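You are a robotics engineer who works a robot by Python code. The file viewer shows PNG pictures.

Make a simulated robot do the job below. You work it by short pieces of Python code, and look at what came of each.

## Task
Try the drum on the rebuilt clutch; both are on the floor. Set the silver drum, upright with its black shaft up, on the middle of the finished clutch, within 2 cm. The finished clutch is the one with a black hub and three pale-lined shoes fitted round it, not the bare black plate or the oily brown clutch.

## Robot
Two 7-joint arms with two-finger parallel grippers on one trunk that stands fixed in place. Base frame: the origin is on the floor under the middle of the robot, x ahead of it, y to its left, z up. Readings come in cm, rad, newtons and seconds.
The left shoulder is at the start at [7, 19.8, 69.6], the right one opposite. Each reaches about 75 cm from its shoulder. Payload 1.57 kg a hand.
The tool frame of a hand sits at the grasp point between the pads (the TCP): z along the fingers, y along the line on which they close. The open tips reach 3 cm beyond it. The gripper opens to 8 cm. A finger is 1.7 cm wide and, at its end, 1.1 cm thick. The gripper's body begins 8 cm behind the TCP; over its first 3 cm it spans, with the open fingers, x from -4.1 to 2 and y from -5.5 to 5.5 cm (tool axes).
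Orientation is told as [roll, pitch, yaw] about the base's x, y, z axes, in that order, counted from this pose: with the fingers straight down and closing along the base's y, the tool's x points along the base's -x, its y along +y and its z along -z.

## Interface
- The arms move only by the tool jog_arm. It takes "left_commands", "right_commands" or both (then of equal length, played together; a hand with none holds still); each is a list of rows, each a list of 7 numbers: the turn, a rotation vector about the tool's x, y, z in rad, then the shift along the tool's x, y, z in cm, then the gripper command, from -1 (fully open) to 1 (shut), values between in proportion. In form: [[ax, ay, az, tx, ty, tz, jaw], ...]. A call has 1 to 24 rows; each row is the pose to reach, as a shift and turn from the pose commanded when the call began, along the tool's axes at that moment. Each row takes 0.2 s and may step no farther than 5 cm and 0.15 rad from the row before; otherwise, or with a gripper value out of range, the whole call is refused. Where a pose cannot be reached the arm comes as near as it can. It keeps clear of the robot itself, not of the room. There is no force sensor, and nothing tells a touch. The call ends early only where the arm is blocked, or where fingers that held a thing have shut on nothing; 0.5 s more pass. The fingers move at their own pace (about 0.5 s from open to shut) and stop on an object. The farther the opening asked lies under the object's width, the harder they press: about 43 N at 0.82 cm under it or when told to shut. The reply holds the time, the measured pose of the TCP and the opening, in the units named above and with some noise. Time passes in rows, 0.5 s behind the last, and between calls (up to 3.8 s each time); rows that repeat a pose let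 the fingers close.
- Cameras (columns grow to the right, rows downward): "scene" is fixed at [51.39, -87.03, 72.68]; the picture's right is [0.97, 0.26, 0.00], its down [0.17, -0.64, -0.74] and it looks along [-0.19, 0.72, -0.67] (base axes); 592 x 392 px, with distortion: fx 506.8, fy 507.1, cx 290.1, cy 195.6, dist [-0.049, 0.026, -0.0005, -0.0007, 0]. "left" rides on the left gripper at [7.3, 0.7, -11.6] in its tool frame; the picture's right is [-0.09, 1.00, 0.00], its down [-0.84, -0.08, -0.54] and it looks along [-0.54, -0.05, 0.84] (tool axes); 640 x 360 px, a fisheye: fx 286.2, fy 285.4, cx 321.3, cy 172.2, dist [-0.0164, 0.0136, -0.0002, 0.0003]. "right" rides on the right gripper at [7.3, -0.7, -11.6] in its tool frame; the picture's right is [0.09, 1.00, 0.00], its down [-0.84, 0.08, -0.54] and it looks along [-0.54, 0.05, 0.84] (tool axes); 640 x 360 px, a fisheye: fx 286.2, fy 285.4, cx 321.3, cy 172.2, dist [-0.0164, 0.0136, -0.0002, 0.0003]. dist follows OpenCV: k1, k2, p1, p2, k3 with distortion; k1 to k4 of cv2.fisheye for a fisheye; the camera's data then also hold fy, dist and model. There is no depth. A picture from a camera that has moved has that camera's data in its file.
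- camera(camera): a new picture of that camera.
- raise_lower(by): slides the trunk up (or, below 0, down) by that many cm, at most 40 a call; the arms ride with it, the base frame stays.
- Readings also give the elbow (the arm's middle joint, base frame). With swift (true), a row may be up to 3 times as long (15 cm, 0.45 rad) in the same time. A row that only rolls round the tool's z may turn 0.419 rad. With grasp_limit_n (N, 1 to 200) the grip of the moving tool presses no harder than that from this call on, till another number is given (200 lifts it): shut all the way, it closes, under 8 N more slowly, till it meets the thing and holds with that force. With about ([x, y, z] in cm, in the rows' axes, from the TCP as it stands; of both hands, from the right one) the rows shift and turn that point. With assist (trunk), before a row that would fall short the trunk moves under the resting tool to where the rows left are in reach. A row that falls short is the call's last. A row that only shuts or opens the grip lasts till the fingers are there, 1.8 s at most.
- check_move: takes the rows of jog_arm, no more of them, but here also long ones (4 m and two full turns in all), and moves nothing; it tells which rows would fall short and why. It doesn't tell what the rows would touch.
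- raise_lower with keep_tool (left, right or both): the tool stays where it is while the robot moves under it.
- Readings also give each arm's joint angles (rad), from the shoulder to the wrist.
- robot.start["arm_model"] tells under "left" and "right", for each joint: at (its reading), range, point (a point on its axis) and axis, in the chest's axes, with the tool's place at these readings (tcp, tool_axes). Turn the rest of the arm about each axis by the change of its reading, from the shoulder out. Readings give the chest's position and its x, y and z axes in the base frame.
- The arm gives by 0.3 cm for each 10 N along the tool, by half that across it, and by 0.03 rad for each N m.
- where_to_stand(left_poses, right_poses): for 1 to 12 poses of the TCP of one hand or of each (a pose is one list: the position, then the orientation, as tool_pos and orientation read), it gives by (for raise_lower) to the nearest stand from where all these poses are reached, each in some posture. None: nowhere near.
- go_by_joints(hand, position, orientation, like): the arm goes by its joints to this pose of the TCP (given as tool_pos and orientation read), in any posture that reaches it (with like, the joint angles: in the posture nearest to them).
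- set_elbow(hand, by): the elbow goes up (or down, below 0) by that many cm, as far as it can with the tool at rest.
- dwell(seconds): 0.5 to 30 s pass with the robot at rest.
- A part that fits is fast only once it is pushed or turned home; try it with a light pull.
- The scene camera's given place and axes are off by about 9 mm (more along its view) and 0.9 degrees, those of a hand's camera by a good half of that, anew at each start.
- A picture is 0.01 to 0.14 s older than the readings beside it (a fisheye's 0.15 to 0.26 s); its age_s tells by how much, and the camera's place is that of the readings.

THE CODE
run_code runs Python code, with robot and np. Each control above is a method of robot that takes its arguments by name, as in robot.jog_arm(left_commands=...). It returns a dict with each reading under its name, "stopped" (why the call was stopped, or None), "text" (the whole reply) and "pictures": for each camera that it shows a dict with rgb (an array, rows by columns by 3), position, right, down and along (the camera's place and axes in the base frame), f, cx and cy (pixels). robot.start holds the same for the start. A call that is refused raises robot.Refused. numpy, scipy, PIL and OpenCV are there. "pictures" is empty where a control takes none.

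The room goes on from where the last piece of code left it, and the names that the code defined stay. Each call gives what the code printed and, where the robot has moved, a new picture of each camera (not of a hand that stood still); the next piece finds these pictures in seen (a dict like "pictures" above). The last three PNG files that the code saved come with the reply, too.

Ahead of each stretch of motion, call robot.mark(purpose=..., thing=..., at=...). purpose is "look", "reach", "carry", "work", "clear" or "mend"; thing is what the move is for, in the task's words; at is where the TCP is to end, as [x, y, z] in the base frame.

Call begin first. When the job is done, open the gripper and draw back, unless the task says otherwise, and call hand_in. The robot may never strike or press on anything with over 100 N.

Request:
begin()

```text
The code runs in /workdir/runs/start0.
t: 0.0
left_tool_pos: [26.62, -4.77, 29.2]
left_orientation: [0.001, 0.003, -0.001]
left_grip_width: 8.0
left_joint angles: [0.044, 0.035, -1.119, 1.88, 0.058, -1.868, 1.134]
left_elbow: [9.31, 18.23, 44.56]
right_tool_pos: [31.2, -38.12, 26.84]
right_orientation: [-0.001, 0.002, 0.002]
right_grip_width: 8.02
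right_joint angles: [-0.414, 0.693, 0.099, 1.984, 0.67, -1.541, 0.187]
right_elbow: [1.76, -35.7, 51.05]
trunk travel left (down, up): [-26.9, 67.1]
chest position: [0.17, 0.04, 69.51]
chest axes: [[1.0, 0.0, -0.0011], [0.0, 1.0, 0.0013], [0.0011, -0.0013, 1.0]]
at 0 s; pictures: scene, right, left
```

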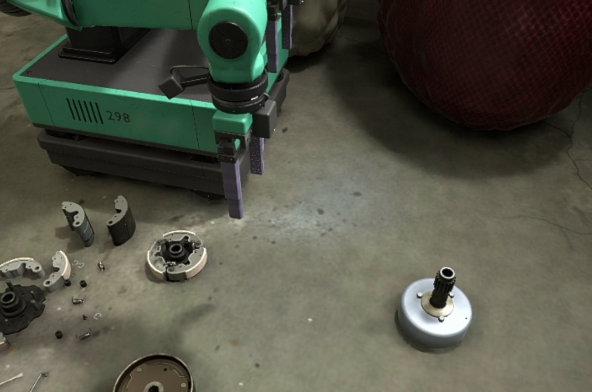

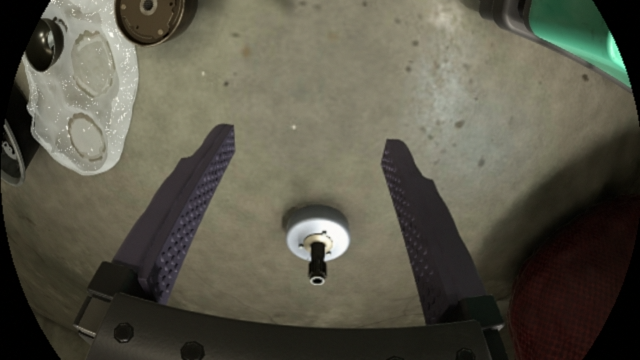

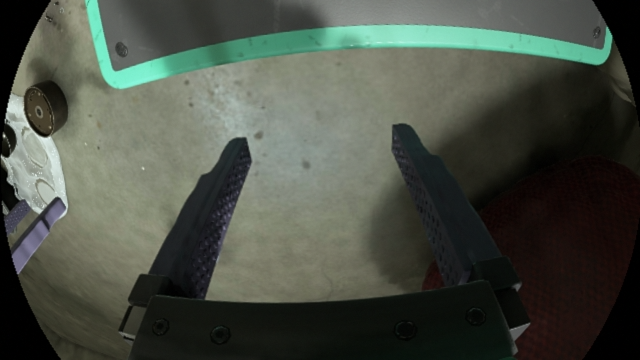

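```python
from PIL import Image
import cv2
S=robot.start
print(S.keys())
for k,p in S['pictures'].items():
    print(k,{a:(b if a!='rgb' else b.shape) for a,b in p.items()})
print(S['arm_model'])
def crop(p,box,name,s=6):
    im=Image.fromarray(np.asarray(p['rgb']).astype(np.uint8)).crop(box)
    im=im.resize((im.width*s,im.height*s),Image.BICUBIC); im.save(name)
sc=S['pictures']['scene']
crop(sc,(0,0,592,392),'a.png',3)
crop(sc,(380,250,490,365),'b.png',8)
crop(sc,(130,215,230,295),'c.png',9)
```

```text
dict_keys(['stopped', 'text', 't', 'left_tool_pos', 'left_orientation', 'left_grip_width', 'left_joint angles', 'left_elbow', 'right_tool_pos', 'right_orientation', 'right_grip_width', 'right_joint angles', 'right_elbow', 'trunk travel left (down, up)', 'chest position', 'chest axes', 'pictures', 'arm_model'])
scene {'position': array([ 51.39, -87.03,  72.68]), 'right': array([0.9657, 0.2598, 0.    ]), 'down': array([ 0.1734, -0.6447, -0.7445]), 'along': array([-0.1934,  0.7189, -0.6677]), 'f': 506.8, 'cx': 290.1, 'cy': 195.6, 'fy': 507.1, 'dist': array([-0.049 ,  0.026 , -0.0005, -0.0007,  0.    ]), 'model': 'radial', 'age_s': 0.099, 'rgb': (392, 592, 3)}
right {'position': array([ 23.92, -38.77,  38.43]), 'right': array([-9.410e-02,  9.956e-01, -7.000e-04]), 'down': array([0.8369, 0.0795, 0.5415]), 'along': array([ 0.5391,  0.0504, -0.8408]), 'f': 286.2, 'cx': 321.3, 'cy': 172.2, 'fy': 285.4, 'dist': array([-0.0164,  0.0136, -0.0002,  0.0003]), 'model': 'fisheye', 'age_s': 0.187, 'rgb': (360, 640, 3)}
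left {'position': array([19.3 , -4.09, 40.81]), 'right': array([9.230e-02, 9.957e-01, 7.000e-04]), 'down': array([ 0.8376, -0.0781,  0.5407]), 'along': array([ 0.5384, -0.0494, -0.8412]), 'f': 286.2, 'cx': 321.3, 'cy': 172.2, 'fy': 285.4, 'dist': array([-0.0164,  0.0136, -0.0002,  0.0003]), 'model': 'fisheye', 'age_s': 0.236, 'rgb': (360, 640, 3)}
{'left': {'at': [0.04433, 0.03473, -1.11841, 1.87972, 0.05742, -1.86698, 1.13464], 'range': [[-1.15192, 2.96706], [-0.40143, 2.56563], [-2.56563, 2.56563], [0.03491, 2.51327], [-2.86234, 2.86234], [-2.00713, 2.00713], [-3.00197, 3.00197]], 'point': [[6.93, 13.45, 0.02], [6.93, 19.93, 0.01], [7.27, 20.18, -7.47], [9.28, 18.26, -24.96], [13.45, 9.69, -24.93], [26.48, -4.69, -19.23], [26.49, -4.7, -24.73]], 'axis': [[0.0, -1.0, 0.0013], [0.999, 0.0001, 0.0454], [-0.0453, -0.0333, 0.9984], [-0.8978, -0.437, -0.0554], [-0.4036, 0.8665, -0.2938], [-0.9064, -0.4224, -0.0004], [-0.0012, 0.0016, 1.0]], 'slides': [False, False, False, False, False, False, False], 'tcp': [26.51, -4.72, -40.23], 'tool_axes': [[-1.0, 0.0, -0.0012], [0.0, 1.0, -0.0016], [0.0012, -0.0016, -1.0]]}, 'right': {'at': [-0.41382, 0.69324, 0.09879, 1.98514, 0.67003, -1.5413, 0.18745], 'range': [[-1.15192, 2.96706], [-0.40143, 2.56563], [-2.56563, 2.56563], [0.03491, 2.51327], [-2.86234, 2.86234], [-2.00713, 2.00713], [-3.00197, 3.00197]], 'point': [[6.93, -13.26, 0.06], [6.93, -19.74, 0.06], [4.61, -24.54, -5.21], [1.82, -35.95, -18.47], [11.04, -35.95, -20.9], [31.16, -37.94, -21.45], [31.17, -37.96, -26.95]], 'axis': [[0.0, -1.0, 0.0013], [-0.916, 0.0005, 0.4011], [-0.3085, -0.64, -0.7037], [0.1647, -0.7646, 0.6231], [0.9818, 0.1878, -0.0291], [0.188, -0.9822, 0.0031], [0.0009, -0.003, -1.0]], 'slides': [False, False, False, False, False, False, False], 'tcp': [31.18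, -38.01, -42.45], 'tool_axes': [[-1.0, -0.0016, -0.0009], [-0.0016, 1.0, -0.003], [0.0009, -0.003, -1.0]]}}
at 0 s; pictures: a.png, b.png, c.png
```

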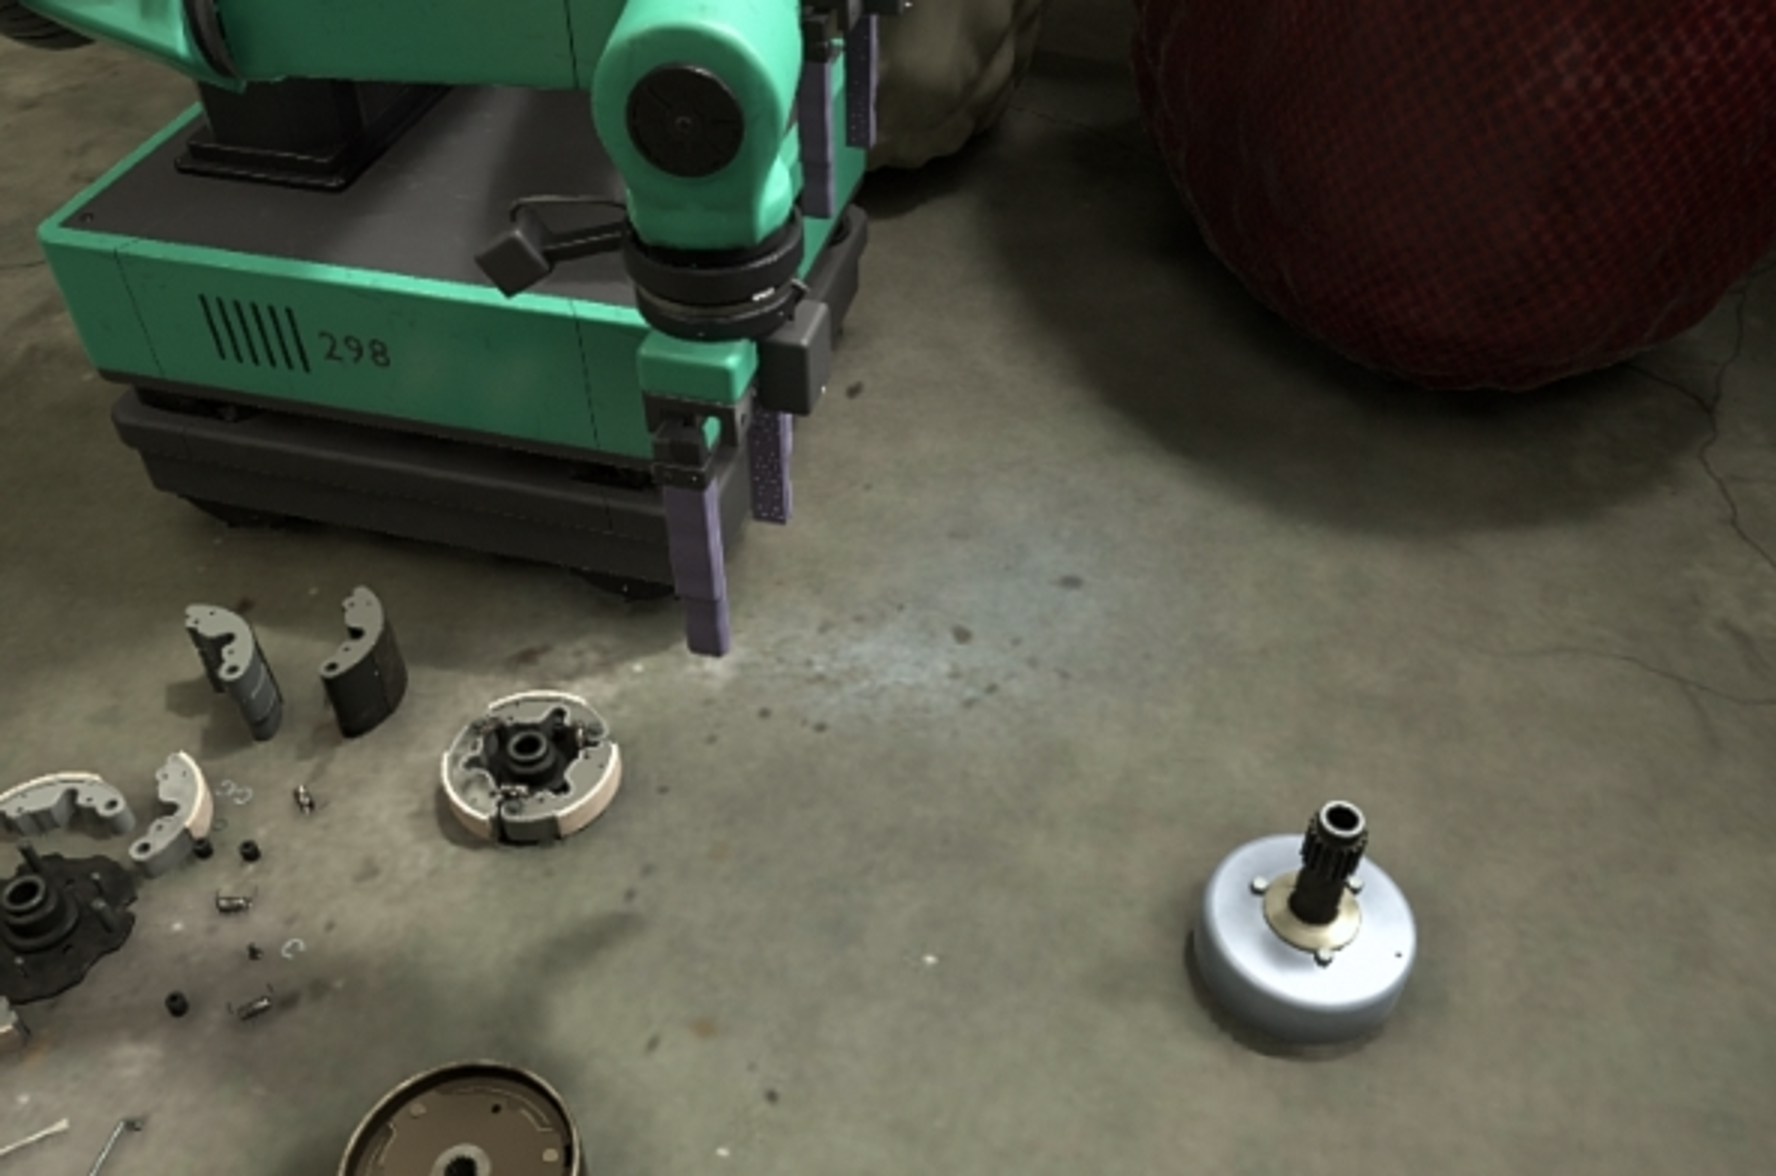

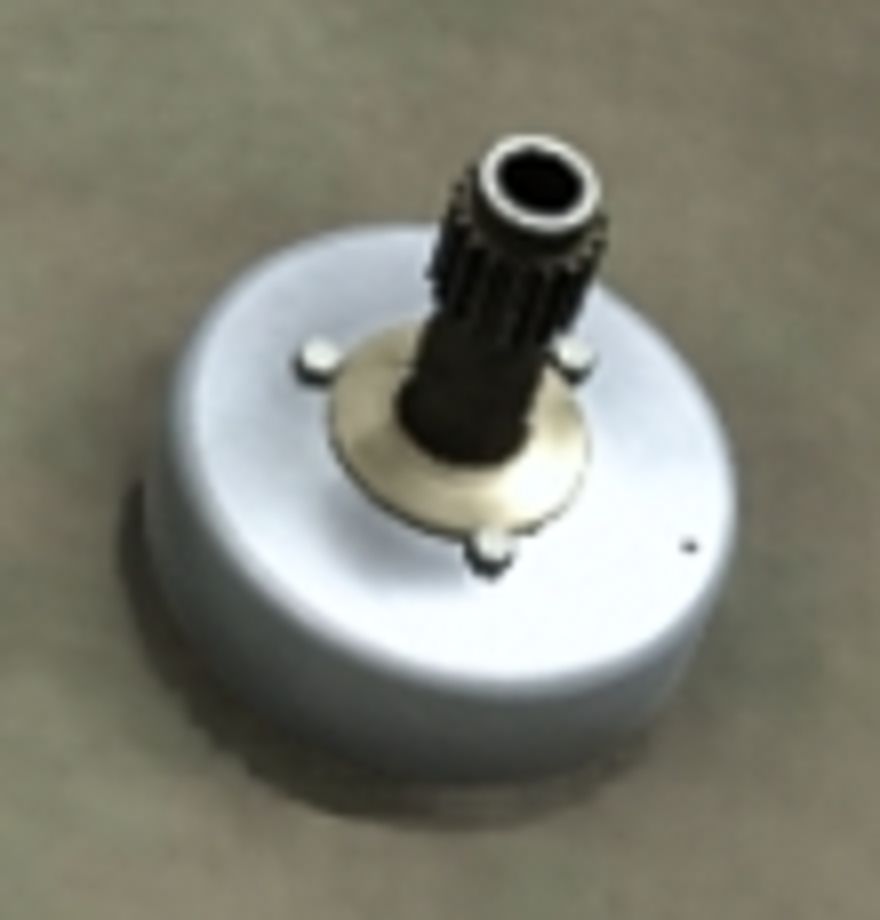

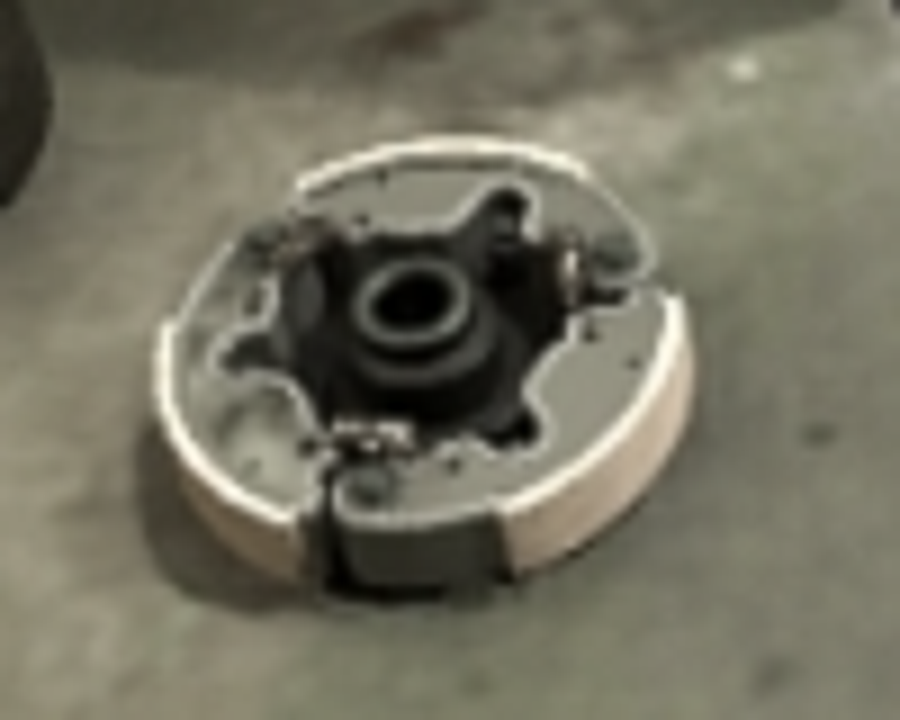

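```python
def Kof(p): return np.array([[p['f'],0,p['cx']],[0,p['fy'],p['cy']],[0,0,1.]])
def Rof(p): return np.array([p['right'],p['down'],p['along']]).T
def ray(p,u,v):
    pt=np.array([[[u,v]]],float)
    if p['model']=='fisheye': n=cv2.fisheye.undistortPoints(pt,Kof(p),np.array(p['dist'],float))[0,0]
    else: n=cv2.undistortPoints(pt,Kof(p),np.array(p['dist'],float))[0,0]
    d=Rof(p)@np.array([n[0],n[1],1]); return d/np.linalg.norm(d)
def onz(p,u,v,z):
    d=ray(p,u,v); o=np.array(p['position']); return o+d*(z-o[2])/d[2]
def proj(p,X):
    X=np.atleast_2d(np.array(X,float)); c=(X-p['position'])@Rof(p)
    if p['model']=='fisheye': r=cv2.fisheye.projectPoints(c[None],np.zeros(3),np.zeros(3),Kof(p),np.array(p['dist'],float))[0]
    else: r=cv2.projectPoints(c,np.zeros(3),np.zeros(3),Kof(p),np.array(p['dist'],float))[0]
    return r.reshape(-1,2)
def tri(obs):
    A=np.zeros((3,3));b=np.zeros(3)
    for p,u,v in obs:
        d=ray(p,u,v);M=np.eye(3)-np.outer(d,d);A+=M;b+=M@p['position']
    X=np.linalg.solve(A,b)
    return X,[np.linalg.norm(np.cross(X-p['position'],ray(p,u,v))) for p,u,v in obs]
rc=S['pictures']['right']; lc=S['pictures']['left']
crop(rc,(270,195,370,295),'a.png',9)
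crop(rc,(0,0,640,360),'b.png',3)
crop(lc,(0,0,640,360),'c.png',3)
```

```text
at 0 s; pictures: a.png, b.png, c.png
```

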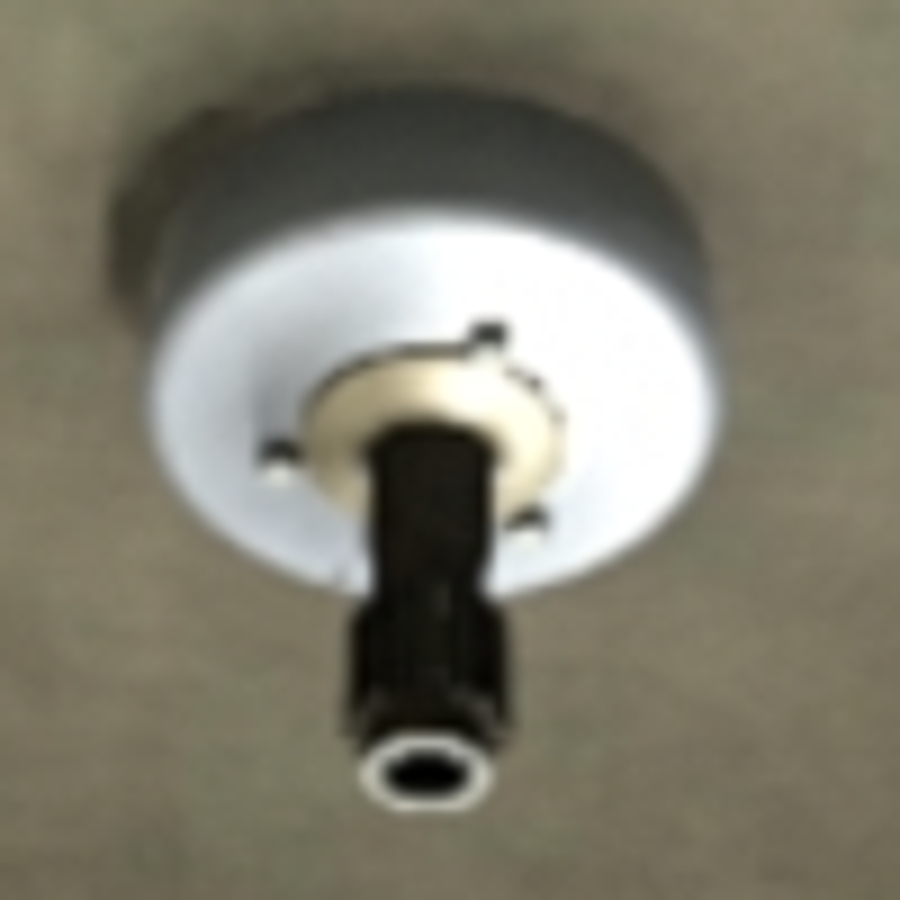

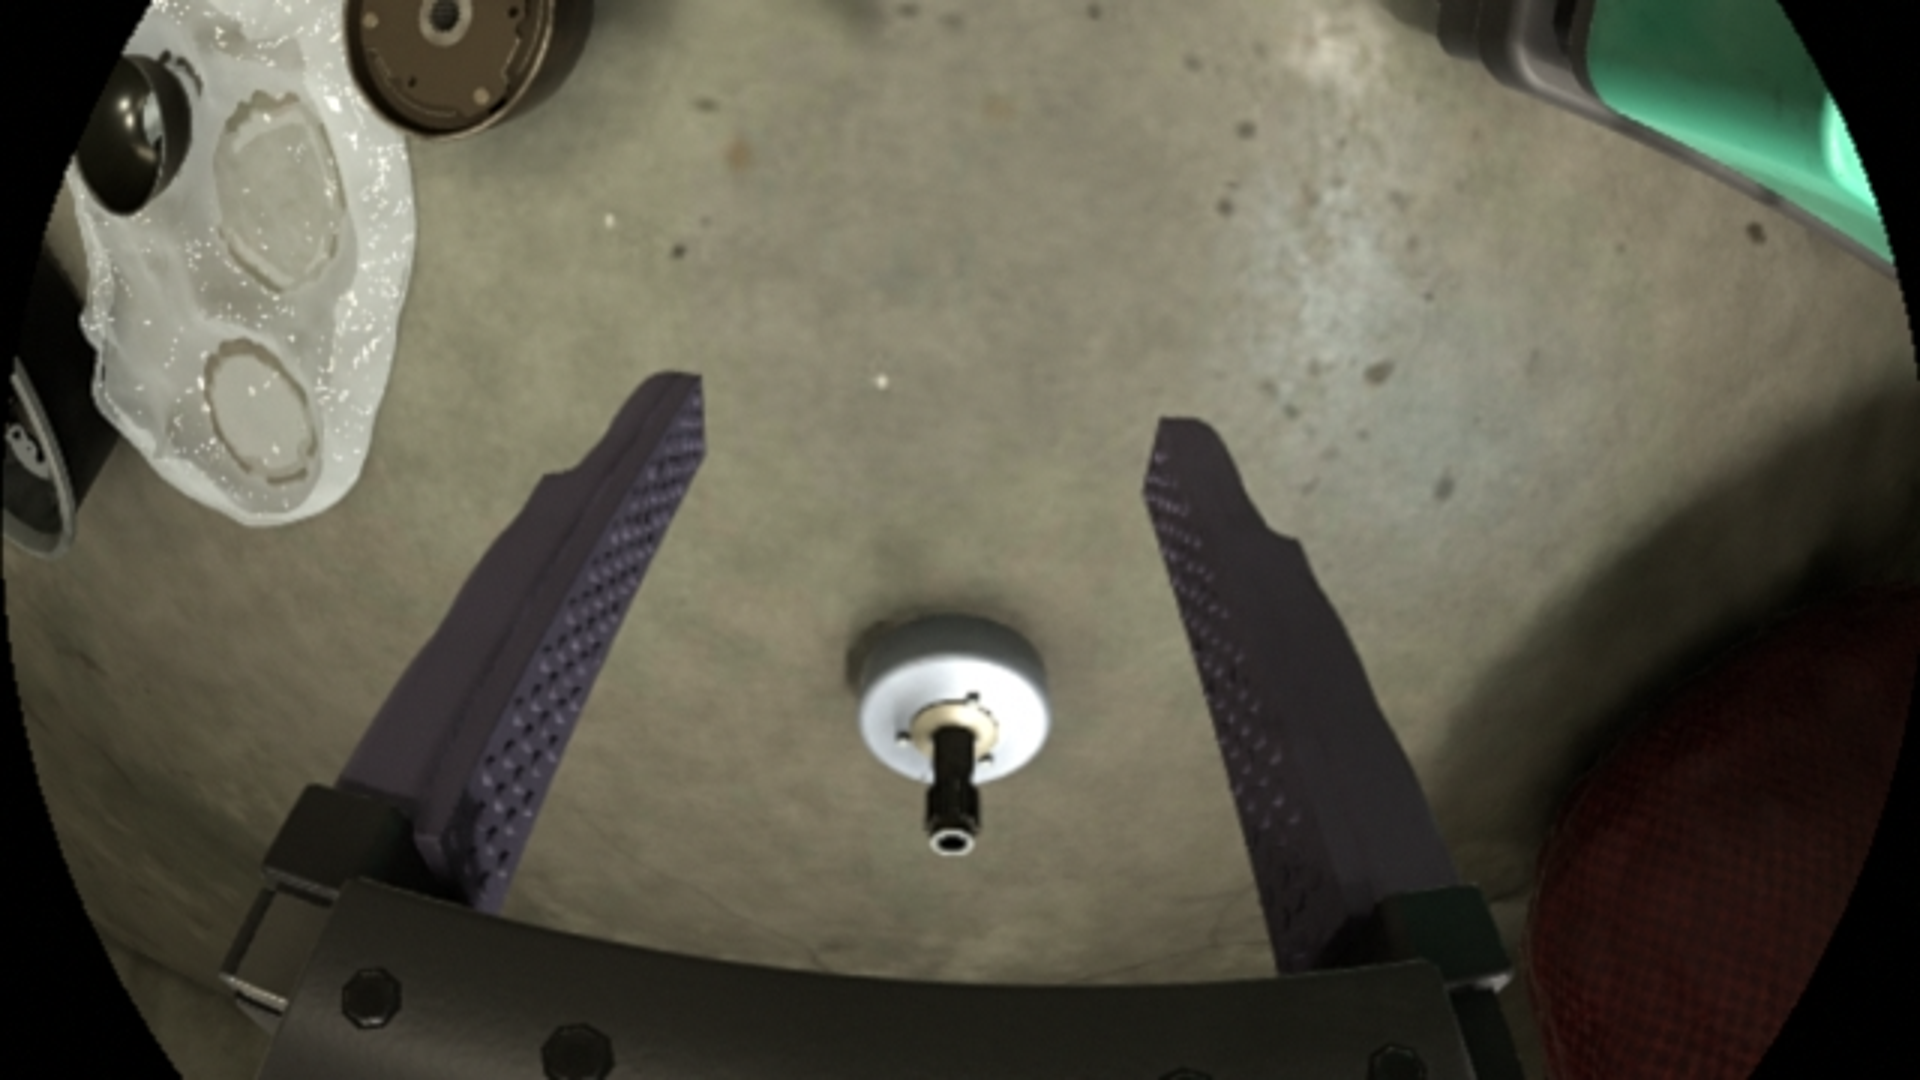

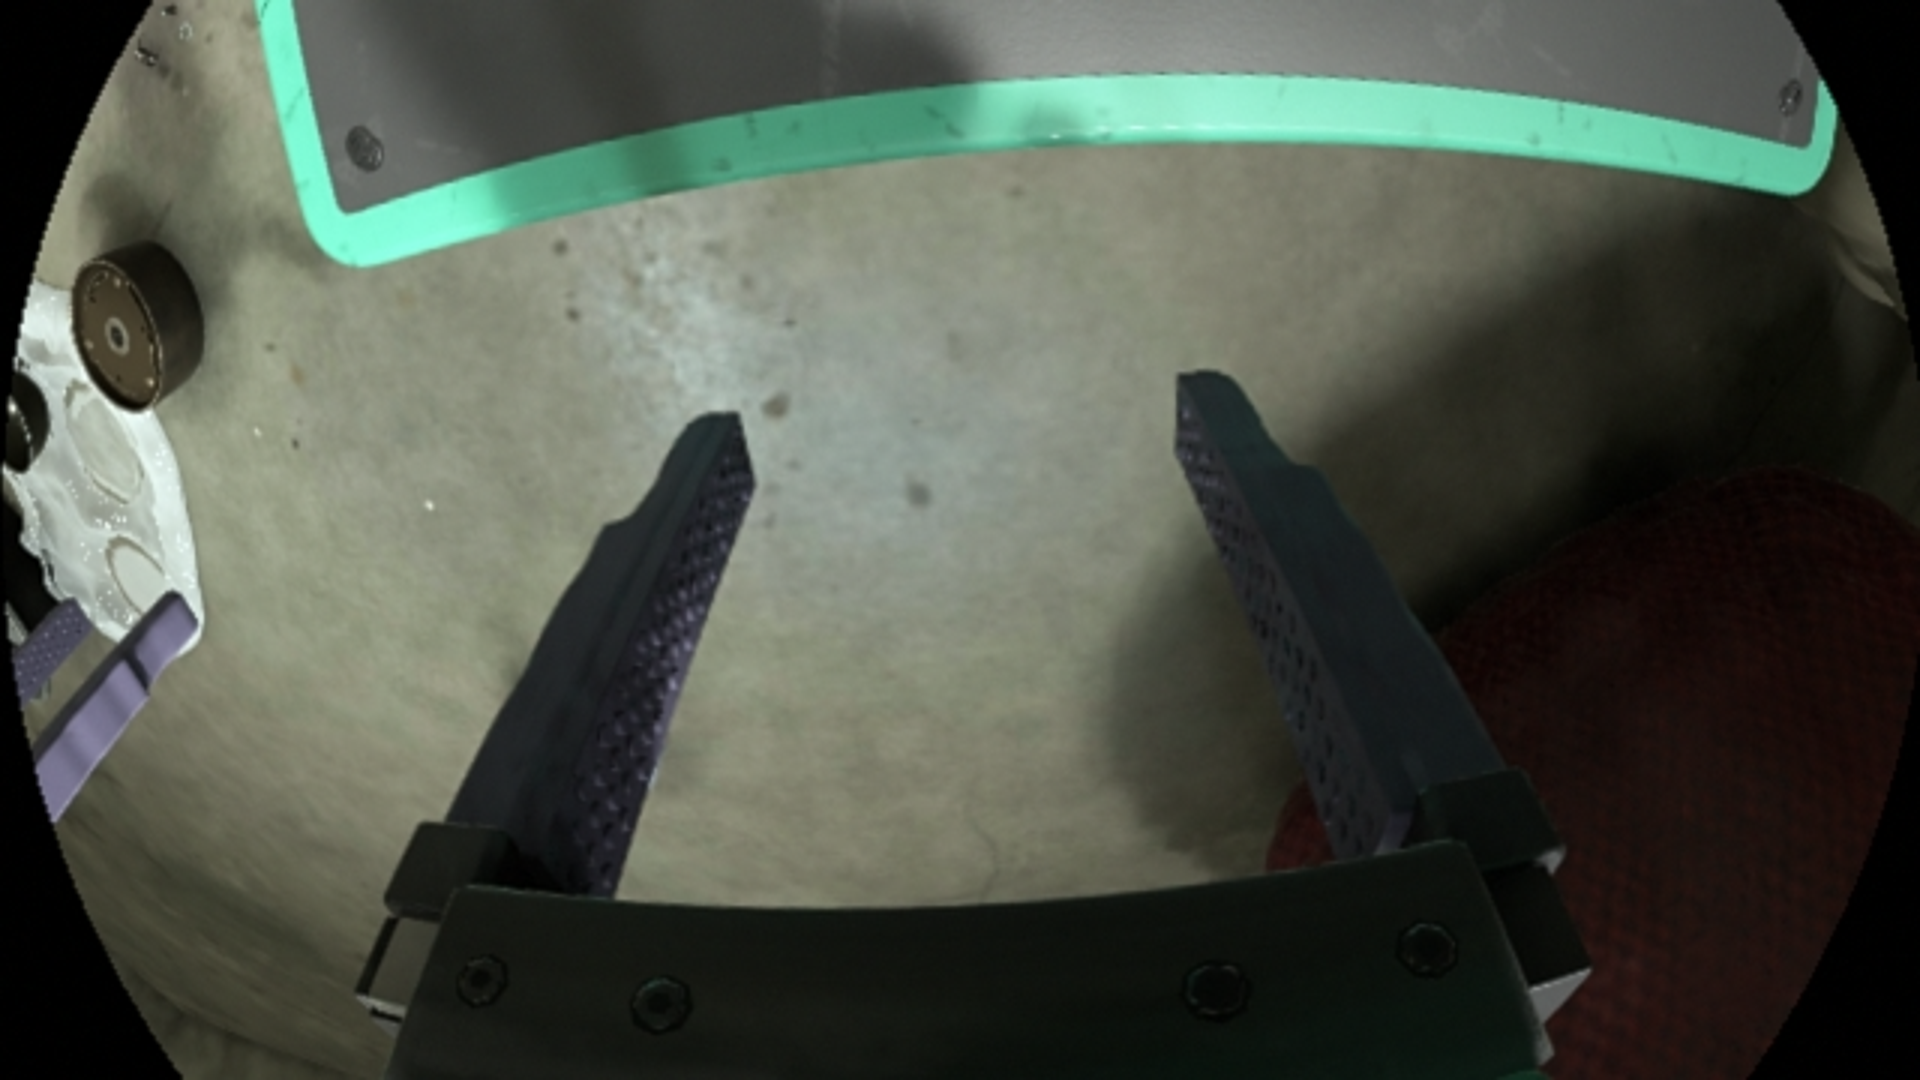

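```python
def px(b,s,x,y): return (b[0]+x/s-.5,b[1]+y/s-.5)
bs=(380,250);br=(270,195)
print('top',tri([(sc,*px(bs,8,540,182)),(rc,*px(br,9,427,773))]))
print('bolts')
for a,b in [((318,355),(487,352)),((490,545),(279,468)),((573,353),(527,535))]:
    print(tri([(sc,*px(bs,8,*a)),(rc,*px(br,9,*b))]))
spots=[((930,959),(881,381),(429,504)),((962,634),(1378,373),(776,405)),((1071,581),(1443,487),(917,494)),((771,1096),(678,251),(295,442)),((722,1152),(609,219),(257,431)),((765,713),(1245,130),(560,246)),((821,727),(1225,207),(572,314)),((854,389),(1756,233),(1015,191))]
for s in spots:
    print([np.round(onz(p,*px((0,0),3,*q),0)[:2],2).tolist() for p,q in zip((sc,rc,lc),s)])
bc=(130,215)
for z in (2,2.5,3,3.5,4,4.5):
    print(z,'hub',onz(sc,*px(bc,9,412,300),z))
    P=np.array([onz(sc,*px(bc,9,*q),z)[:2] for q in [(158,360),(175,440),(230,503),(290,527),(510,517),(600,462),(665,385),(680,320),(580,165),(470,136),(380,147),(305,180)]])
    A=np.c_[2*P,np.ones(len(P))];s=np.linalg.lstsq(A,(P**2).sum(1),rcond=None)[0];r=np.sqrt(s[2]+s[0]**2+s[1]**2)
    print('  ring',s[:2],r,np.std(np.linalg.norm(P-s[:2],axis=1)))
```

```text
top (array([ 60.90518131, -35.18723313,  13.23552096]), [np.float64(1.286767246773827), np.float64(1.2867672467738238)])
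bolts
(array([ 57.82006324, -34.39483208,   5.97115317]), [np.float64(1.3716485623765449), np.float64(1.3716485623765489)])
(array([ 61.43749817, -38.03669895,   5.88774953]), [np.float64(1.3388804102437302), np.float64(1.3388804102437446)])
(array([ 62.87274634, -33.09204861,   5.97323891]), [np.float64(1.377842257339962), np.float64(1.3778422573399525)])
[[41.65, -38.17], [41.0, -41.32], [41.11, -40.98]]
[[37.61, -11.73], [37.51, -15.83], [37.34, -15.86]]
[[44.0, -4.29], [43.78, -8.97], [43.58, -9.02]]
[[35.59, -48.6], [34.86, -51.4], [35.12, -50.99]]
[[34.14, -52.25], [33.29, -54.92], [33.74, -54.53]]
[[26.75, -22.43], [26.61, -25.89], [26.73, -25.86]]
[[30.66, -22.67], [30.41, -26.17], [30.55, -26.18]]
[[22.4, 15.01], [23.24, 9.8], [27.25, -2.44]]
2 hub [ 13.91193672 -30.71535441   2.        ]
  ring [ 14.46105606 -31.4527212 ] 5.479201050353179 0.08868926204679206
2.5 hub [ 14.17706167 -31.11373192   2.5       ]
  ring [ 14.72229646 -31.84588248] 5.440440431717599 0.08806186206060679
3 hub [ 14.44218662 -31.51210944   3.        ]
  ring [ 14.98353687 -32.23904376] 5.401679813081616 0.08743446207442516
3.5 hub [ 14.70731157 -31.91048696   3.5       ]
  ring [ 15.24477728 -32.63220505] 5.362919194445781 0.08680706208824188
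4 hub [ 14.97243653 -32.30886447   4.        ]
  ring [ 15.50601768 -33.02536633] 5.3241585758101095 0.08617966210206049
4.5 hub [ 15.23756148 -32.70724199   4.5       ]
  ring [ 15.76725809 -33.41852761] 5.285397957174334 0.08555226211587955
at 0 s; pictures: none, as the robot has not moved
```

```python
from scipy.optimize import least_squares
from scipy.spatial.transform import Rotation as Rot
def adj(p,d):
    q=dict(p);R=Rof(p)
    U,_,Vt=np.linalg.svd(R);R=U@Vt
    R2=R@Rot.from_rotvec(d[3:]).as_matrix()
    q['position']=np.array(p['position'])+R@d[:3];q['right'],q['down'],q['along']=R2.T
    return q
pics={'s':sc,'r':rc,'l':lc}
# point: (fixed z or None, [(camkey,pic,u,v)])
pts=[]
for s in spots[:7]:
    pts.append((0.,[(k,pics[k],*px((0,0),3,*q)) for k,q in zip('srl',s)]))
for a,b in [((540,182),(427,773)),((318,355),(487,352)),((490,545),(279,468)),((573,353),(527,535))]:
    pts.append((None,[('s',sc,*px(bs,8,*a)),('r',rc,*px(br,9,*b))]))
pts.append((None,[('s',sc,*px((0,0),3,462,1168)),('r',rc,*px((0,0),3,444,12)),('l',lc,*px((0,0),3,117,335))]))
def bundle(pts):
    X0=[]
    for z,ob in pts:
        X0+=list(tri([o[1:] for o in ob])[0] if z is None else onz(*ob[-1][1:],z))
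    def res(x):
        D={k:x[6*i:6*i+6] for i,k in enumerate('srl')}
        r=list(D['s']/[.5,.5,.9,.009,.009,.009])+list(D['r']/[.3,.3,.4,.005,.005,.005])+list(D['l']/[.3,.3,.4,.005,.005,.005])
        for i,(z,ob) in enumerate(pts):
            X=x[18+3*i:21+3*i]
            if z is not None: r.append((X[2]-z)/.01)
            for k,p,u,v in ob: r+=list((proj(adj(p,D[k]),X)[0]-[u,v])/.5)
        return np.array(r)
    s=least_squares(res,np.r_[np.zeros(18),X0],x_scale='jac')
    sd=np.sqrt(np.diag(np.linalg.inv(s.jac.T@s.jac)))
    return {k:s.x[6*i:6*i+6] for i,k in enumerate('srl')},s.x[18:].reshape(-1,3),s,sd
np.set_printoptions(precision=3,suppress=True,linewidth=150)
D,X,s,sd=bundle(pts)
print(D,s.cost);print(np.c_[X,sd[18:].reshape(-1,3)]);print(s.fun)
print(X[8:11].mean(0))
sa=adj(sc,D['s']);ra=adj(rc,D['r'])
def circ(p,uv,z):
    P=np.array([onz(p,*q,z)[:2] for q in uv])
    A=np.c_[2*P,np.ones(len(P))];s=np.linalg.lstsq(A,(P**2).sum(1),rcond=None)[0];r=np.sqrt(s[2]+s[0]**2+s[1]**2)
    return s[:2],round(r,2),round(np.std(np.linalg.norm(P-s[:2],axis=1)),3)
ring=[px(bc,9,*q) for q in [(158,360),(175,440),(230,503),(290,527),(510,517),(600,462),(665,385),(680,320),(580,165),(470,136),(380,147),(305,180)]]
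for z in (2,2.5,3,3.5,4,4.5):
    print(z,'hub',onz(sa,*px(bc,9,412,300),z),circ(sa,ring,z))
print('tips',proj(sa,[[31.2,-42.12,23.84],[31.2,-34.12,23.84]])*3+1.5,proj(sc,[[31.2,-42.12,23.84],[31.2,-34.12,23.84]])*3+1.5)
```

```text
{'s': array([-0.471,  0.202,  0.011, -0.024, -0.005,  0.013]), 'r': array([-0.025,  0.016,  0.37 , -0.001,  0.005, -0.006]), 'l': array([ 0.105,  0.098, -0.225, -0.   , -0.002,  0.002])} 9.402176460074124
[[ 41.131 -41.159  -0.      0.27    0.257   0.01 ]
 [ 37.435 -15.877   0.      0.269   0.247   0.01 ]
 [ 43.682  -8.991   0.      0.286   0.266   0.01 ]
 [ 35.082 -51.211  -0.      0.268   0.281   0.01 ]
 [ 33.598 -54.734  -0.      0.27    0.293   0.01 ]
 [ 26.711 -25.928  -0.      0.26    0.235   0.01 ]
 [ 30.517 -26.206   0.      0.259   0.235   0.01 ]
 [ 60.956 -35.706  11.858   0.305   0.26    0.16 ]
 [ 57.963 -34.928   4.3     0.303   0.264   0.161]
 [ 61.621 -38.617   4.257   0.313   0.274   0.167]
 [ 63.031 -33.61    4.323   0.319   0.272   0.174]
 [ 23.024 -60.63    4.435   0.271   0.313   0.109]]
[-0.942  0.404  0.012 -2.648 -0.609  1.482 -0.083  0.054  0.924 -0.129  0.9   -1.141  0.35   0.325 -0.562 -0.034 -0.301  0.441 -0.014 -0.012 -0.133
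 -0.081 -0.004 -0.019  0.063  0.007  0.197  0.148  0.181 -0.559  0.024  0.438  0.026 -0.146  0.511  0.131  0.198  0.166 -0.108 -0.004  0.224 -0.11
 -0.172 -0.269  0.065  0.116 -0.031  0.105 -0.359 -0.424  0.426 -0.052 -0.659 -0.018  0.189  0.135  0.307 -0.315 -0.202  0.307  0.041  0.038  0.146
 -0.199  0.091  0.276 -0.291  0.032 -0.049 -0.038 -0.049 -0.179  0.218  0.178  0.23   0.101 -0.12  -0.106 -0.141  0.096 -0.133 -0.112 -0.143 -0.681
  0.034  0.595  0.602 -0.361  0.09 ]
[ 60.872 -35.718   4.294]
2 hub [ 13.979 -33.706   2.   ] (array([ 14.524, -34.441]), np.float64(5.33), np.float64(0.058))
2.5 hub [ 14.242 -34.086   2.5  ] (array([ 14.782, -34.816]), np.float64(5.29), np.float64(0.058))
3 hub [ 14.504 -34.465   3.   ] (array([ 15.04, -35.19]), np.float64(5.25), np.float64(0.057))
3.5 hub [ 14.766 -34.845   3.5  ] (array([ 15.299, -35.565]), np.float64(5.21), np.float64(0.057))
4 hub [ 15.028 -35.225   4.   ] (array([ 15.557, -35.939]), np.float64(5.17), np.float64(0.056))
4.5 hub [ 15.291 -35.605   4.5  ] (array([ 15.816, -36.314]), np.float64(5.14), np.float64(0.056))
tips [[718.659 635.879]
 [771.773 523.694]] [[698.873 674.618]
 [754.52  562.779]]
at 0 s; pictures: none, as the robot has not moved
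```

```python
la=adj(lc,D['l'])
def overlay(p,box,s,circles,name,pts=()):
    im=Image.fromarray(np.asarray(p['rgb']).astype(np.uint8)).crop(box)
    im=np.array(im.resize((im.width*s,im.height*s),Image.BICUBIC))
    t=np.linspace(0,2*np.pi,60)
    for (x,y,z,r) in circles:
        uv=(proj(p,np.c_[x+r*np.cos(t),y+r*np.sin(t),z+0*t])+.5-box[:2])*s
        for q in uv: cv2.circle(im,(int(q[0]),int(q[1])),1,(255,0,0),-1)
    for P in pts:
        q=(proj(p,P)[0]+.5-box[:2])*s; cv2.circle(im,(int(q[0]),int(q[1])),3,(0,255,0),-1)
    Image.fromarray(im).save(name)
dx,dy=60.9,-35.71
cs=[(dx,dy,0,5.7),(dx,dy,3.6,5.7),(dx,dy,11.86,1.1),(dx,dy,11,1.5),(dx,dy,8.5,1.5),(dx,dy,4.9,1.25)]
overlay(sa,(380,250,490,365),8,cs,'a.png');overlay(ra,(270,195,370,295),9,cs,'b.png')
overlay(sa,(130,215,230,295),9,[(14.8,-34.85,2.5,5.29),(14.8,-34.85,0,5.29),(14.8,-34.85,3.55,1.1)],'c.png')
for z in (14,16,18,20,22,24):
    print(z,onz(la,*px((0,0),3,335,268),z),onz(la,*px((0,0),3,1820,198),z),onz(sa,*px((0,0),3,40,235),z),onz(sa,*px((0,0),3,600,325),z))
print('shoes',onz(sa,*px((0,0),3,350,735),0),onz(sa,*px((0,0),3,265,738),0),[onz(sa,*px((0,0),3,330,675),z) for z in(4,5,6)])
for pit in (0,-.2,-.35,-.5,-.65):
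  for yaw in (-.28,):
    for poses in ([[dx,dy,9.5,0,pit,yaw]],[[14.8,-34.9,10,0,pit,yaw]],[[dx,dy,9.5,0,pit,yaw],[14.8,-34.9,10,0,pit,yaw],[14.8,-34.9,17,0,pit,yaw]]):
        r=robot.where_to_stand(right_poses=poses);print(pit,len(poses),r['text'])
```

```text
14 [ 22.729 -28.879  14.   ] [23.116 34.429 14.   ] [-37.949  -4.408  14.   ] [ 9.258 -6.118 14.   ]
16 [ 22.474 -27.039  16.   ] [22.831 31.589 16.   ] [-34.91  -7.24  16.  ] [10.683 -8.891 16.   ]
18 [ 22.218 -25.198  18.   ] [22.547 28.749 18.   ] [-31.872 -10.072  18.   ] [ 12.109 -11.665  18.   ]
20 [ 21.962 -23.357  20.   ] [22.263 25.909 20.   ] [-28.833 -12.904  20.   ] [ 13.534 -14.438  20.   ]
22 [ 21.706 -21.517  22.   ] [21.978 23.07  22.   ] [-25.794 -15.736  22.   ] [ 14.959 -17.212  22.   ]
24 [ 21.451 -19.676  24.   ] [21.694 20.23  24.   ] [-22.755 -18.568  24.   ] [ 16.385 -19.985  24.   ]
shoes [  1.515 -34.23    0.   ] [ -3.699 -35.825   0.   ] [array([  0.525, -32.957,   4.   ]), array([  1.262, -33.75 ,   5.   ]), array([  1.998, -34.543,   6.   ])]
0 1 by: None
0 1 by: 0.0
0 3 by: None
-0.2 1 by: None
-0.2 1 by: 0.0
-0.2 3 by: None
-0.35 1 by: None
-0.35 1 by: 0.0
-0.35 3 by: None
-0.5 1 by: -20.0
-0.5 1 by: 0.0
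-0.5 3 by: -20.0
-0.65 1 by: -20.0
-0.65 1 by: -10.0
-0.65 3 by: -20.0
at 0 s; pictures: scene, a.png, b.png, c.png
```

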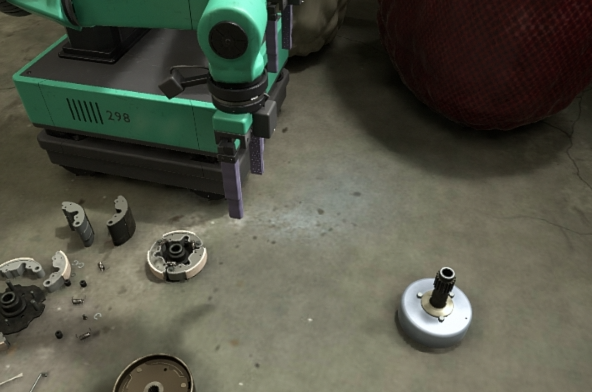

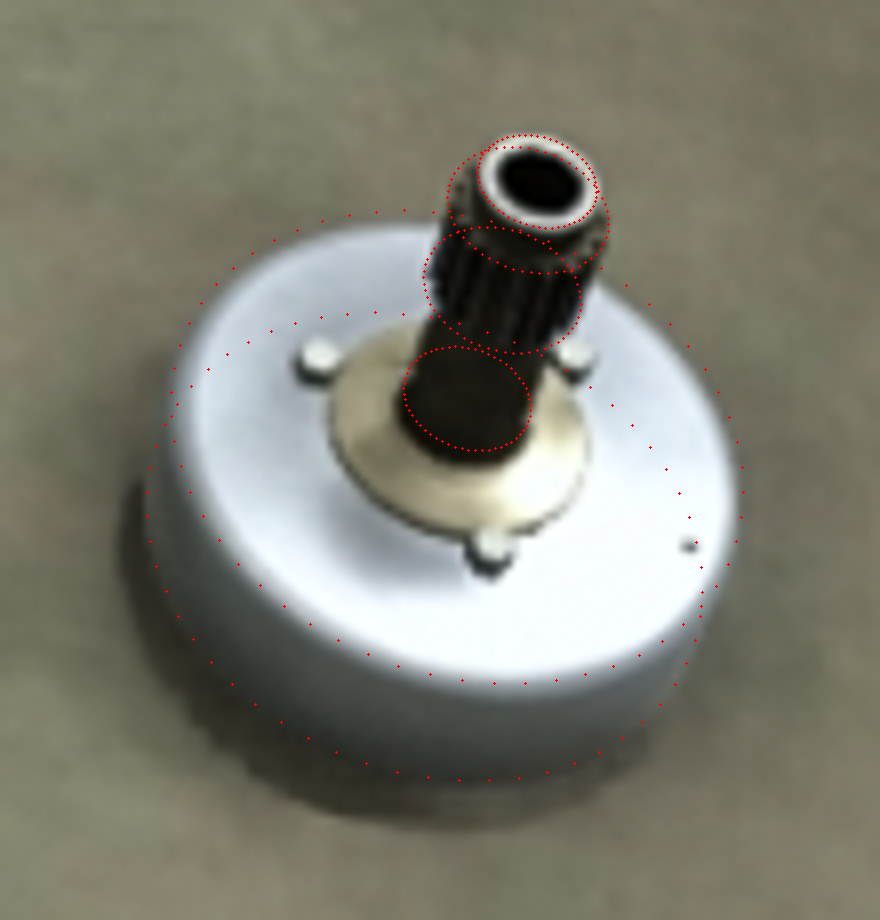

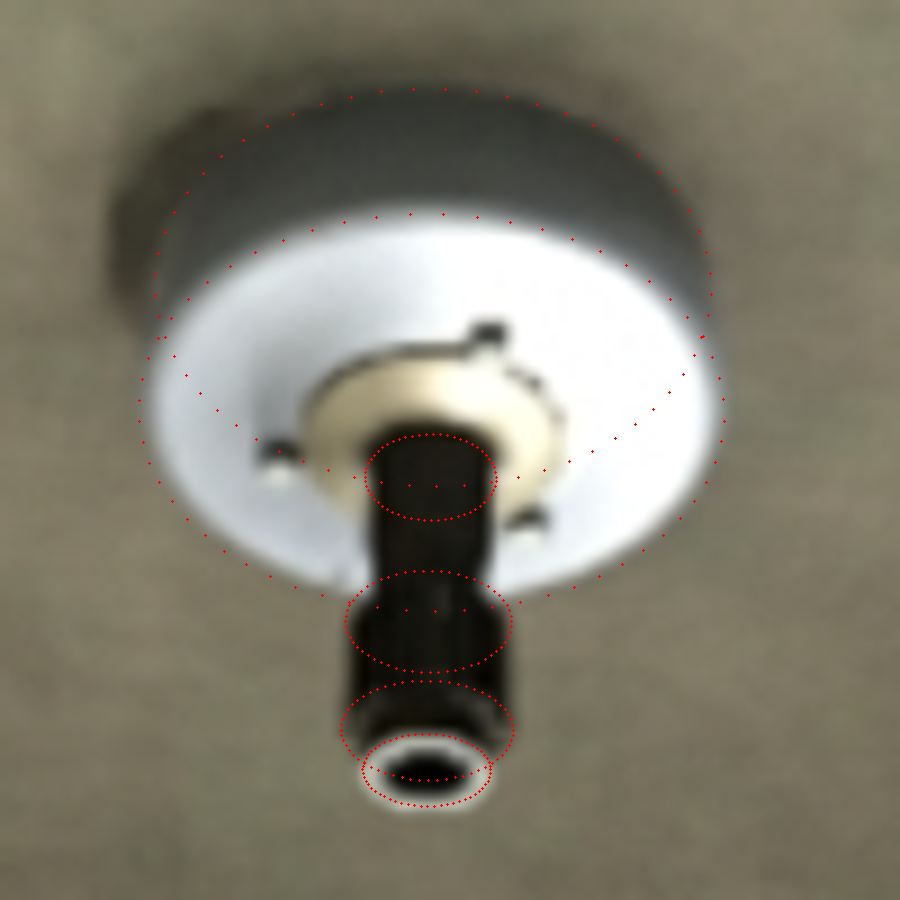

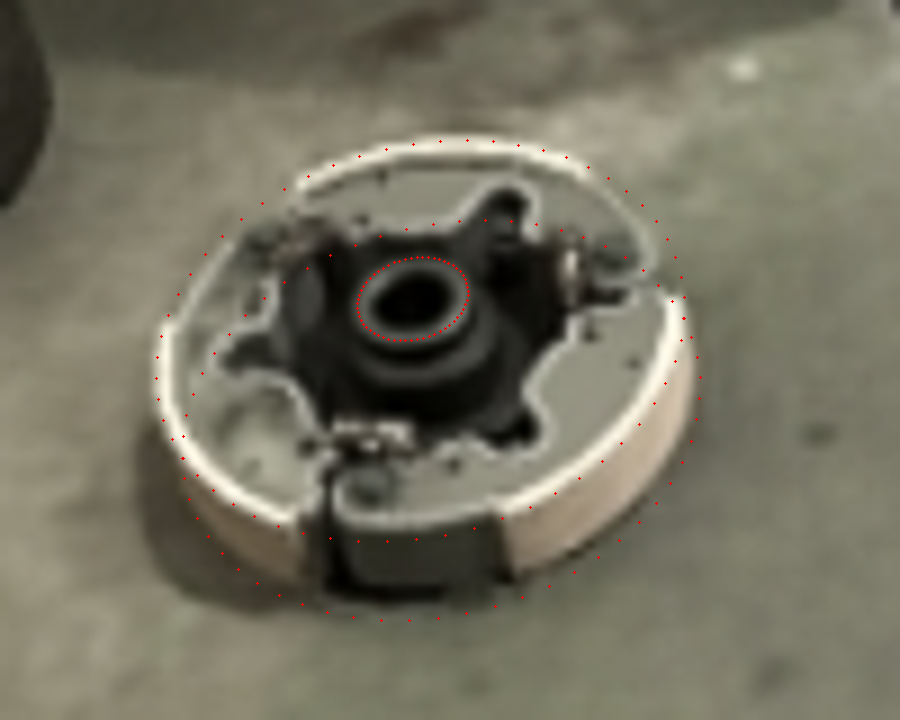

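```python
AM=S['arm_model']
R0=np.diag([-1.,1,-1])
def Rtool(o): return Rot.from_euler('xyz',o).as_matrix()@R0
def fk(h,q):
    m=AM[h];R=np.eye(3);t=np.zeros(3);P=[]
    for i in range(7):
        p=np.array(m['point'][i]);a=np.array(m['axis'][i]);a=a/np.linalg.norm(a)
        P.append(R@p+t)
        Ri=Rot.from_rotvec(a*(q[i]-m['at'][i])).as_matrix()
        t=t+R@(p-Ri@p);R=R@Ri
    return R@np.array(m['tcp'])+t,R@np.array(m['tool_axes']).T,np.array(P)
def ik(h,pos,o,cz,q0,w=.05):
    rg=np.array(AM[h]['range']);c=np.array([.1,0,cz]);Rt=Rtool(o);q0=np.clip(q0,rg[:,0]+.02,rg[:,1]-.02)
    def f(q):
        p,R,_=fk(h,q);return np.r_[p+c-pos,30*Rot.from_matrix(Rt.T@R).as_rotvec(),w*(q-q0)]
    s=least_squares(f,q0,bounds=(rg[:,0]+.01,rg[:,1]-.01))
    return s.x,round(np.linalg.norm(s.fun[:6]),2),fk(h,s.x)[2][3]+c
q0=np.array(S['right_joint angles'])
for pit,by in ((-.45,-22),(-.5,-20),(-.55,-20),(-.6,-17),(-.7,-14)):
    q,e,el=ik('right',[dx,dy,9.6],[0,pit,-.28],69.5+by,q0);print(pit,by,q,e,el)
    for yaw in (-.28,0,.4,.8):
        qq=q.copy()
        for a in np.linspace(0,1,8):
            qq,e,el=ik('right',[dx+(14.8-dx)*a,-35,16],[0,pit,-.28+(yaw+.28)*a],69.5+by,qq)
        print('    ',yaw,qq,e,el)
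for by in(-14,-17,-20):
    print(ik('left',S['left_tool_pos'],[0,0,0],69.5+by,np.array(S['left_joint angles'])))
```

```text
-0.45 -22 [ 0.639  0.373 -0.336  1.005  0.332 -1.143  0.379] 0.0 [ 23.226 -28.03   30.202]
     -0.28 [ 0.051 -0.391  1.378  2.503  0.314 -1.997 -0.987] 6.58 [  8.801 -12.767  23.466]
     0 [-0.142 -0.391  1.317  2.503  0.546 -1.997 -1.098] 5.07 [  4.332 -12.732  23.563]
     0.4 [-0.37  -0.339  1.222  2.503  0.793 -1.997 -1.281] 3.17 [ -0.904 -13.933  24.417]
     0.8 [-0.611 -0.15   1.108  2.503  1.051 -1.997 -1.38 ] 1.47 [ -6.325 -18.508  26.289]
-0.5 -20 [ 0.594  0.357 -0.331  0.98   0.29  -1.033  0.395] 0.0 [ 22.518 -27.664  31.404]
     -0.28 [-0.932 -0.391  0.787  2.503  0.731 -1.165 -0.568] 5.92 [-10.938 -12.054  33.734]
     0 [-0.738 -0.391  1.021  2.503  0.894 -1.496 -0.901] 4.4 [ -8.028 -12.429  30.795]
     0.4 [-0.328 -0.391  1.259  2.503  0.783 -1.997 -1.341] 1.64 [  0.093 -12.689  26.442]
     0.8 [-0.729 -0.173  1.053  2.503  1.1   -1.856 -1.393] 0.0 [ -8.614 -17.853  29.963]
-0.55 -20 [ 0.544  0.356 -0.309  1.03   0.247 -0.992  0.415] 0.0 [ 21.595 -27.687  30.666]
     -0.28 [-1.04  -0.391  0.746  2.503  0.814 -1.018 -0.6  ] 5.77 [-12.472 -11.975  35.711]
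     0 [-0.858 -0.391  0.992  2.503  1.009 -1.367 -0.921] 4.17 [-10.111 -12.386  32.693]
     0.4 [-0.451 -0.391  1.24   2.503  0.929 -1.903 -1.303] 1.37 [ -2.647 -12.672  27.454]
     0.8 [-1.142  0.049  0.972  2.485  1.399 -1.446 -1.31 ] 0.0 [-14.912 -23.285  37.794]
-0.6 -17 [ 0.527  0.321 -0.311  0.921  0.191 -0.829  0.435] 0.0 [ 21.404 -26.838  33.187]
     -0.28 [-1.142 -0.391  0.586  2.503  0.712 -0.838 -0.55 ] 3.03 [-13.547 -11.649  40.578]
     0 [-1.059 -0.391  0.798  2.503  1.01  -1.094 -0.925] 1.77 [-12.823 -12.07   39.165]
     0.4 [-1.142 -0.165  0.852  2.482  1.239 -1.211 -1.147] 0.0 [-14.937 -17.726  40.484]
     0.8 [-1.142  0.084  0.893  2.37   1.415 -1.354 -1.394] 0.0 [-14.722 -24.02   40.687]
-0.7 -14 [ 0.504  0.261 -0.277  0.774  0.053 -0.586  0.492] 0.0 [ 21.145 -25.492  35.561]
     -0.28 [-1.142 -0.391  0.561  2.44   0.788 -0.718 -0.642] 1.99 [-13.511 -11.595  43.553]
     0 [-1.142 -0.379  0.711  2.44   1.111 -0.904 -1.032] 0.0 [-13.815 -12.195  43.686]
     0.4 [-1.142 -0.116  0.809  2.325  1.378 -1.094 -1.302] 0.0 [-14.955 -18.858  43.38 ]
     0.8 [-1.142  0.157  0.829  2.201  1.541 -1.254 -1.531] 0.0 [-14.342 -25.686  43.714]
(array([ 0.864,  0.232, -1.376,  2.281,  1.019, -1.997,  1.857]), np.float64(0.0), array([26.357, 22.996, 39.733]))
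(array([ 0.99 ,  0.225, -1.342,  2.312,  1.181, -1.997,  1.935]), np.float64(0.0), array([28.256, 22.85 , 39.366]))
(array([ 1.105,  0.214, -1.292,  2.324,  1.335, -1.997,  1.994]), np.float64(0.0), array([29.706, 22.606, 38.998]))
at 0 s; pictures: none, as the robot has not moved
```

```python
cur=dict(S)
def rows_to(h,pos,o,n,jaw,st=None,via=None):
    st=st or cur
    p0=np.array(st[h+'_tool_pos']);Ra=Rtool(st[h+'_orientation']);Rb=Rtool(o) if o is not None else Ra
    rv=Rot.from_matrix(Ra.T@Rb).as_rotvec();pos=np.array(pos,float);out=[]
    for i in range(1,n+1):
        a=(1-np.cos(np.pi*i/n))/2
        p=p0+(pos-p0)*a if via is None else (1-a)**2*p0+2*a*(1-a)*np.array(via)+a*a*pos
        out.append([float(v) for v in (*(rv*a),*(Ra.T@(p-p0)),jaw)])
    return out
og=[0,-.5,-.25];G=np.array([dx,dy,9.6]);fw=np.array([np.cos(og[2]),np.sin(og[2]),0])
pre=G-6.5*fw+[0,0,3.5]
print(pre,Rtool(og)[:,2])
rr=rows_to('right',pre+[0,0,20],og,11,-1);ll=rows_to('left',np.array(S['left_tool_pos'])+[9,0,3],None,11,-1)
print(robot.check_move(right_commands=rr,left_commands=ll)['text'])
for by in (-8,-4,0):
    for yaw in (0,.4):
        qq=ik('right',G,og,49.5,q0)[0]
        for a in np.linspace(0,1,8):
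            qq,e,el=ik('right',[dx+(14.8-dx)*a,-35,(29.6+by)*(1-a)+16*a],[0,-.5,-.25+(yaw+.25)*a],69.5+by,qq)
        print(by,yaw,qq,e,el)
```

```text
[ 54.602 -34.102  13.1  ] [ 0.465 -0.119 -0.878]
every row is in reach
-8 0 [-1.142 -0.122  0.464  2.278  0.716 -0.767 -0.646] 0.0 [-14.628 -17.949  48.904]
-8 0.4 [-1.142  0.06   0.552  2.222  1.023 -0.908 -1.05 ] 0.0 [-14.588 -22.71   49.059]
-4 0 [-1.142  0.059  0.334  2.103  0.659 -0.558 -0.498] 0.0 [-14.512 -22.135  52.807]
-4 0.4 [-1.142  0.228  0.416  2.064  1.044 -0.7   -1.006] 0.0 [-13.817 -26.498  53.224]
0 0 [-1.132  0.368  0.081  1.847  0.27  -0.227  0.11 ] 0.0 [-12.823 -28.973  57.189]
0 0.4 [-1.142  0.533  0.173  1.887  1.062 -0.364 -0.826] 0.0 [-11.176 -32.874  58.227]
at 0 s; pictures: scene
```

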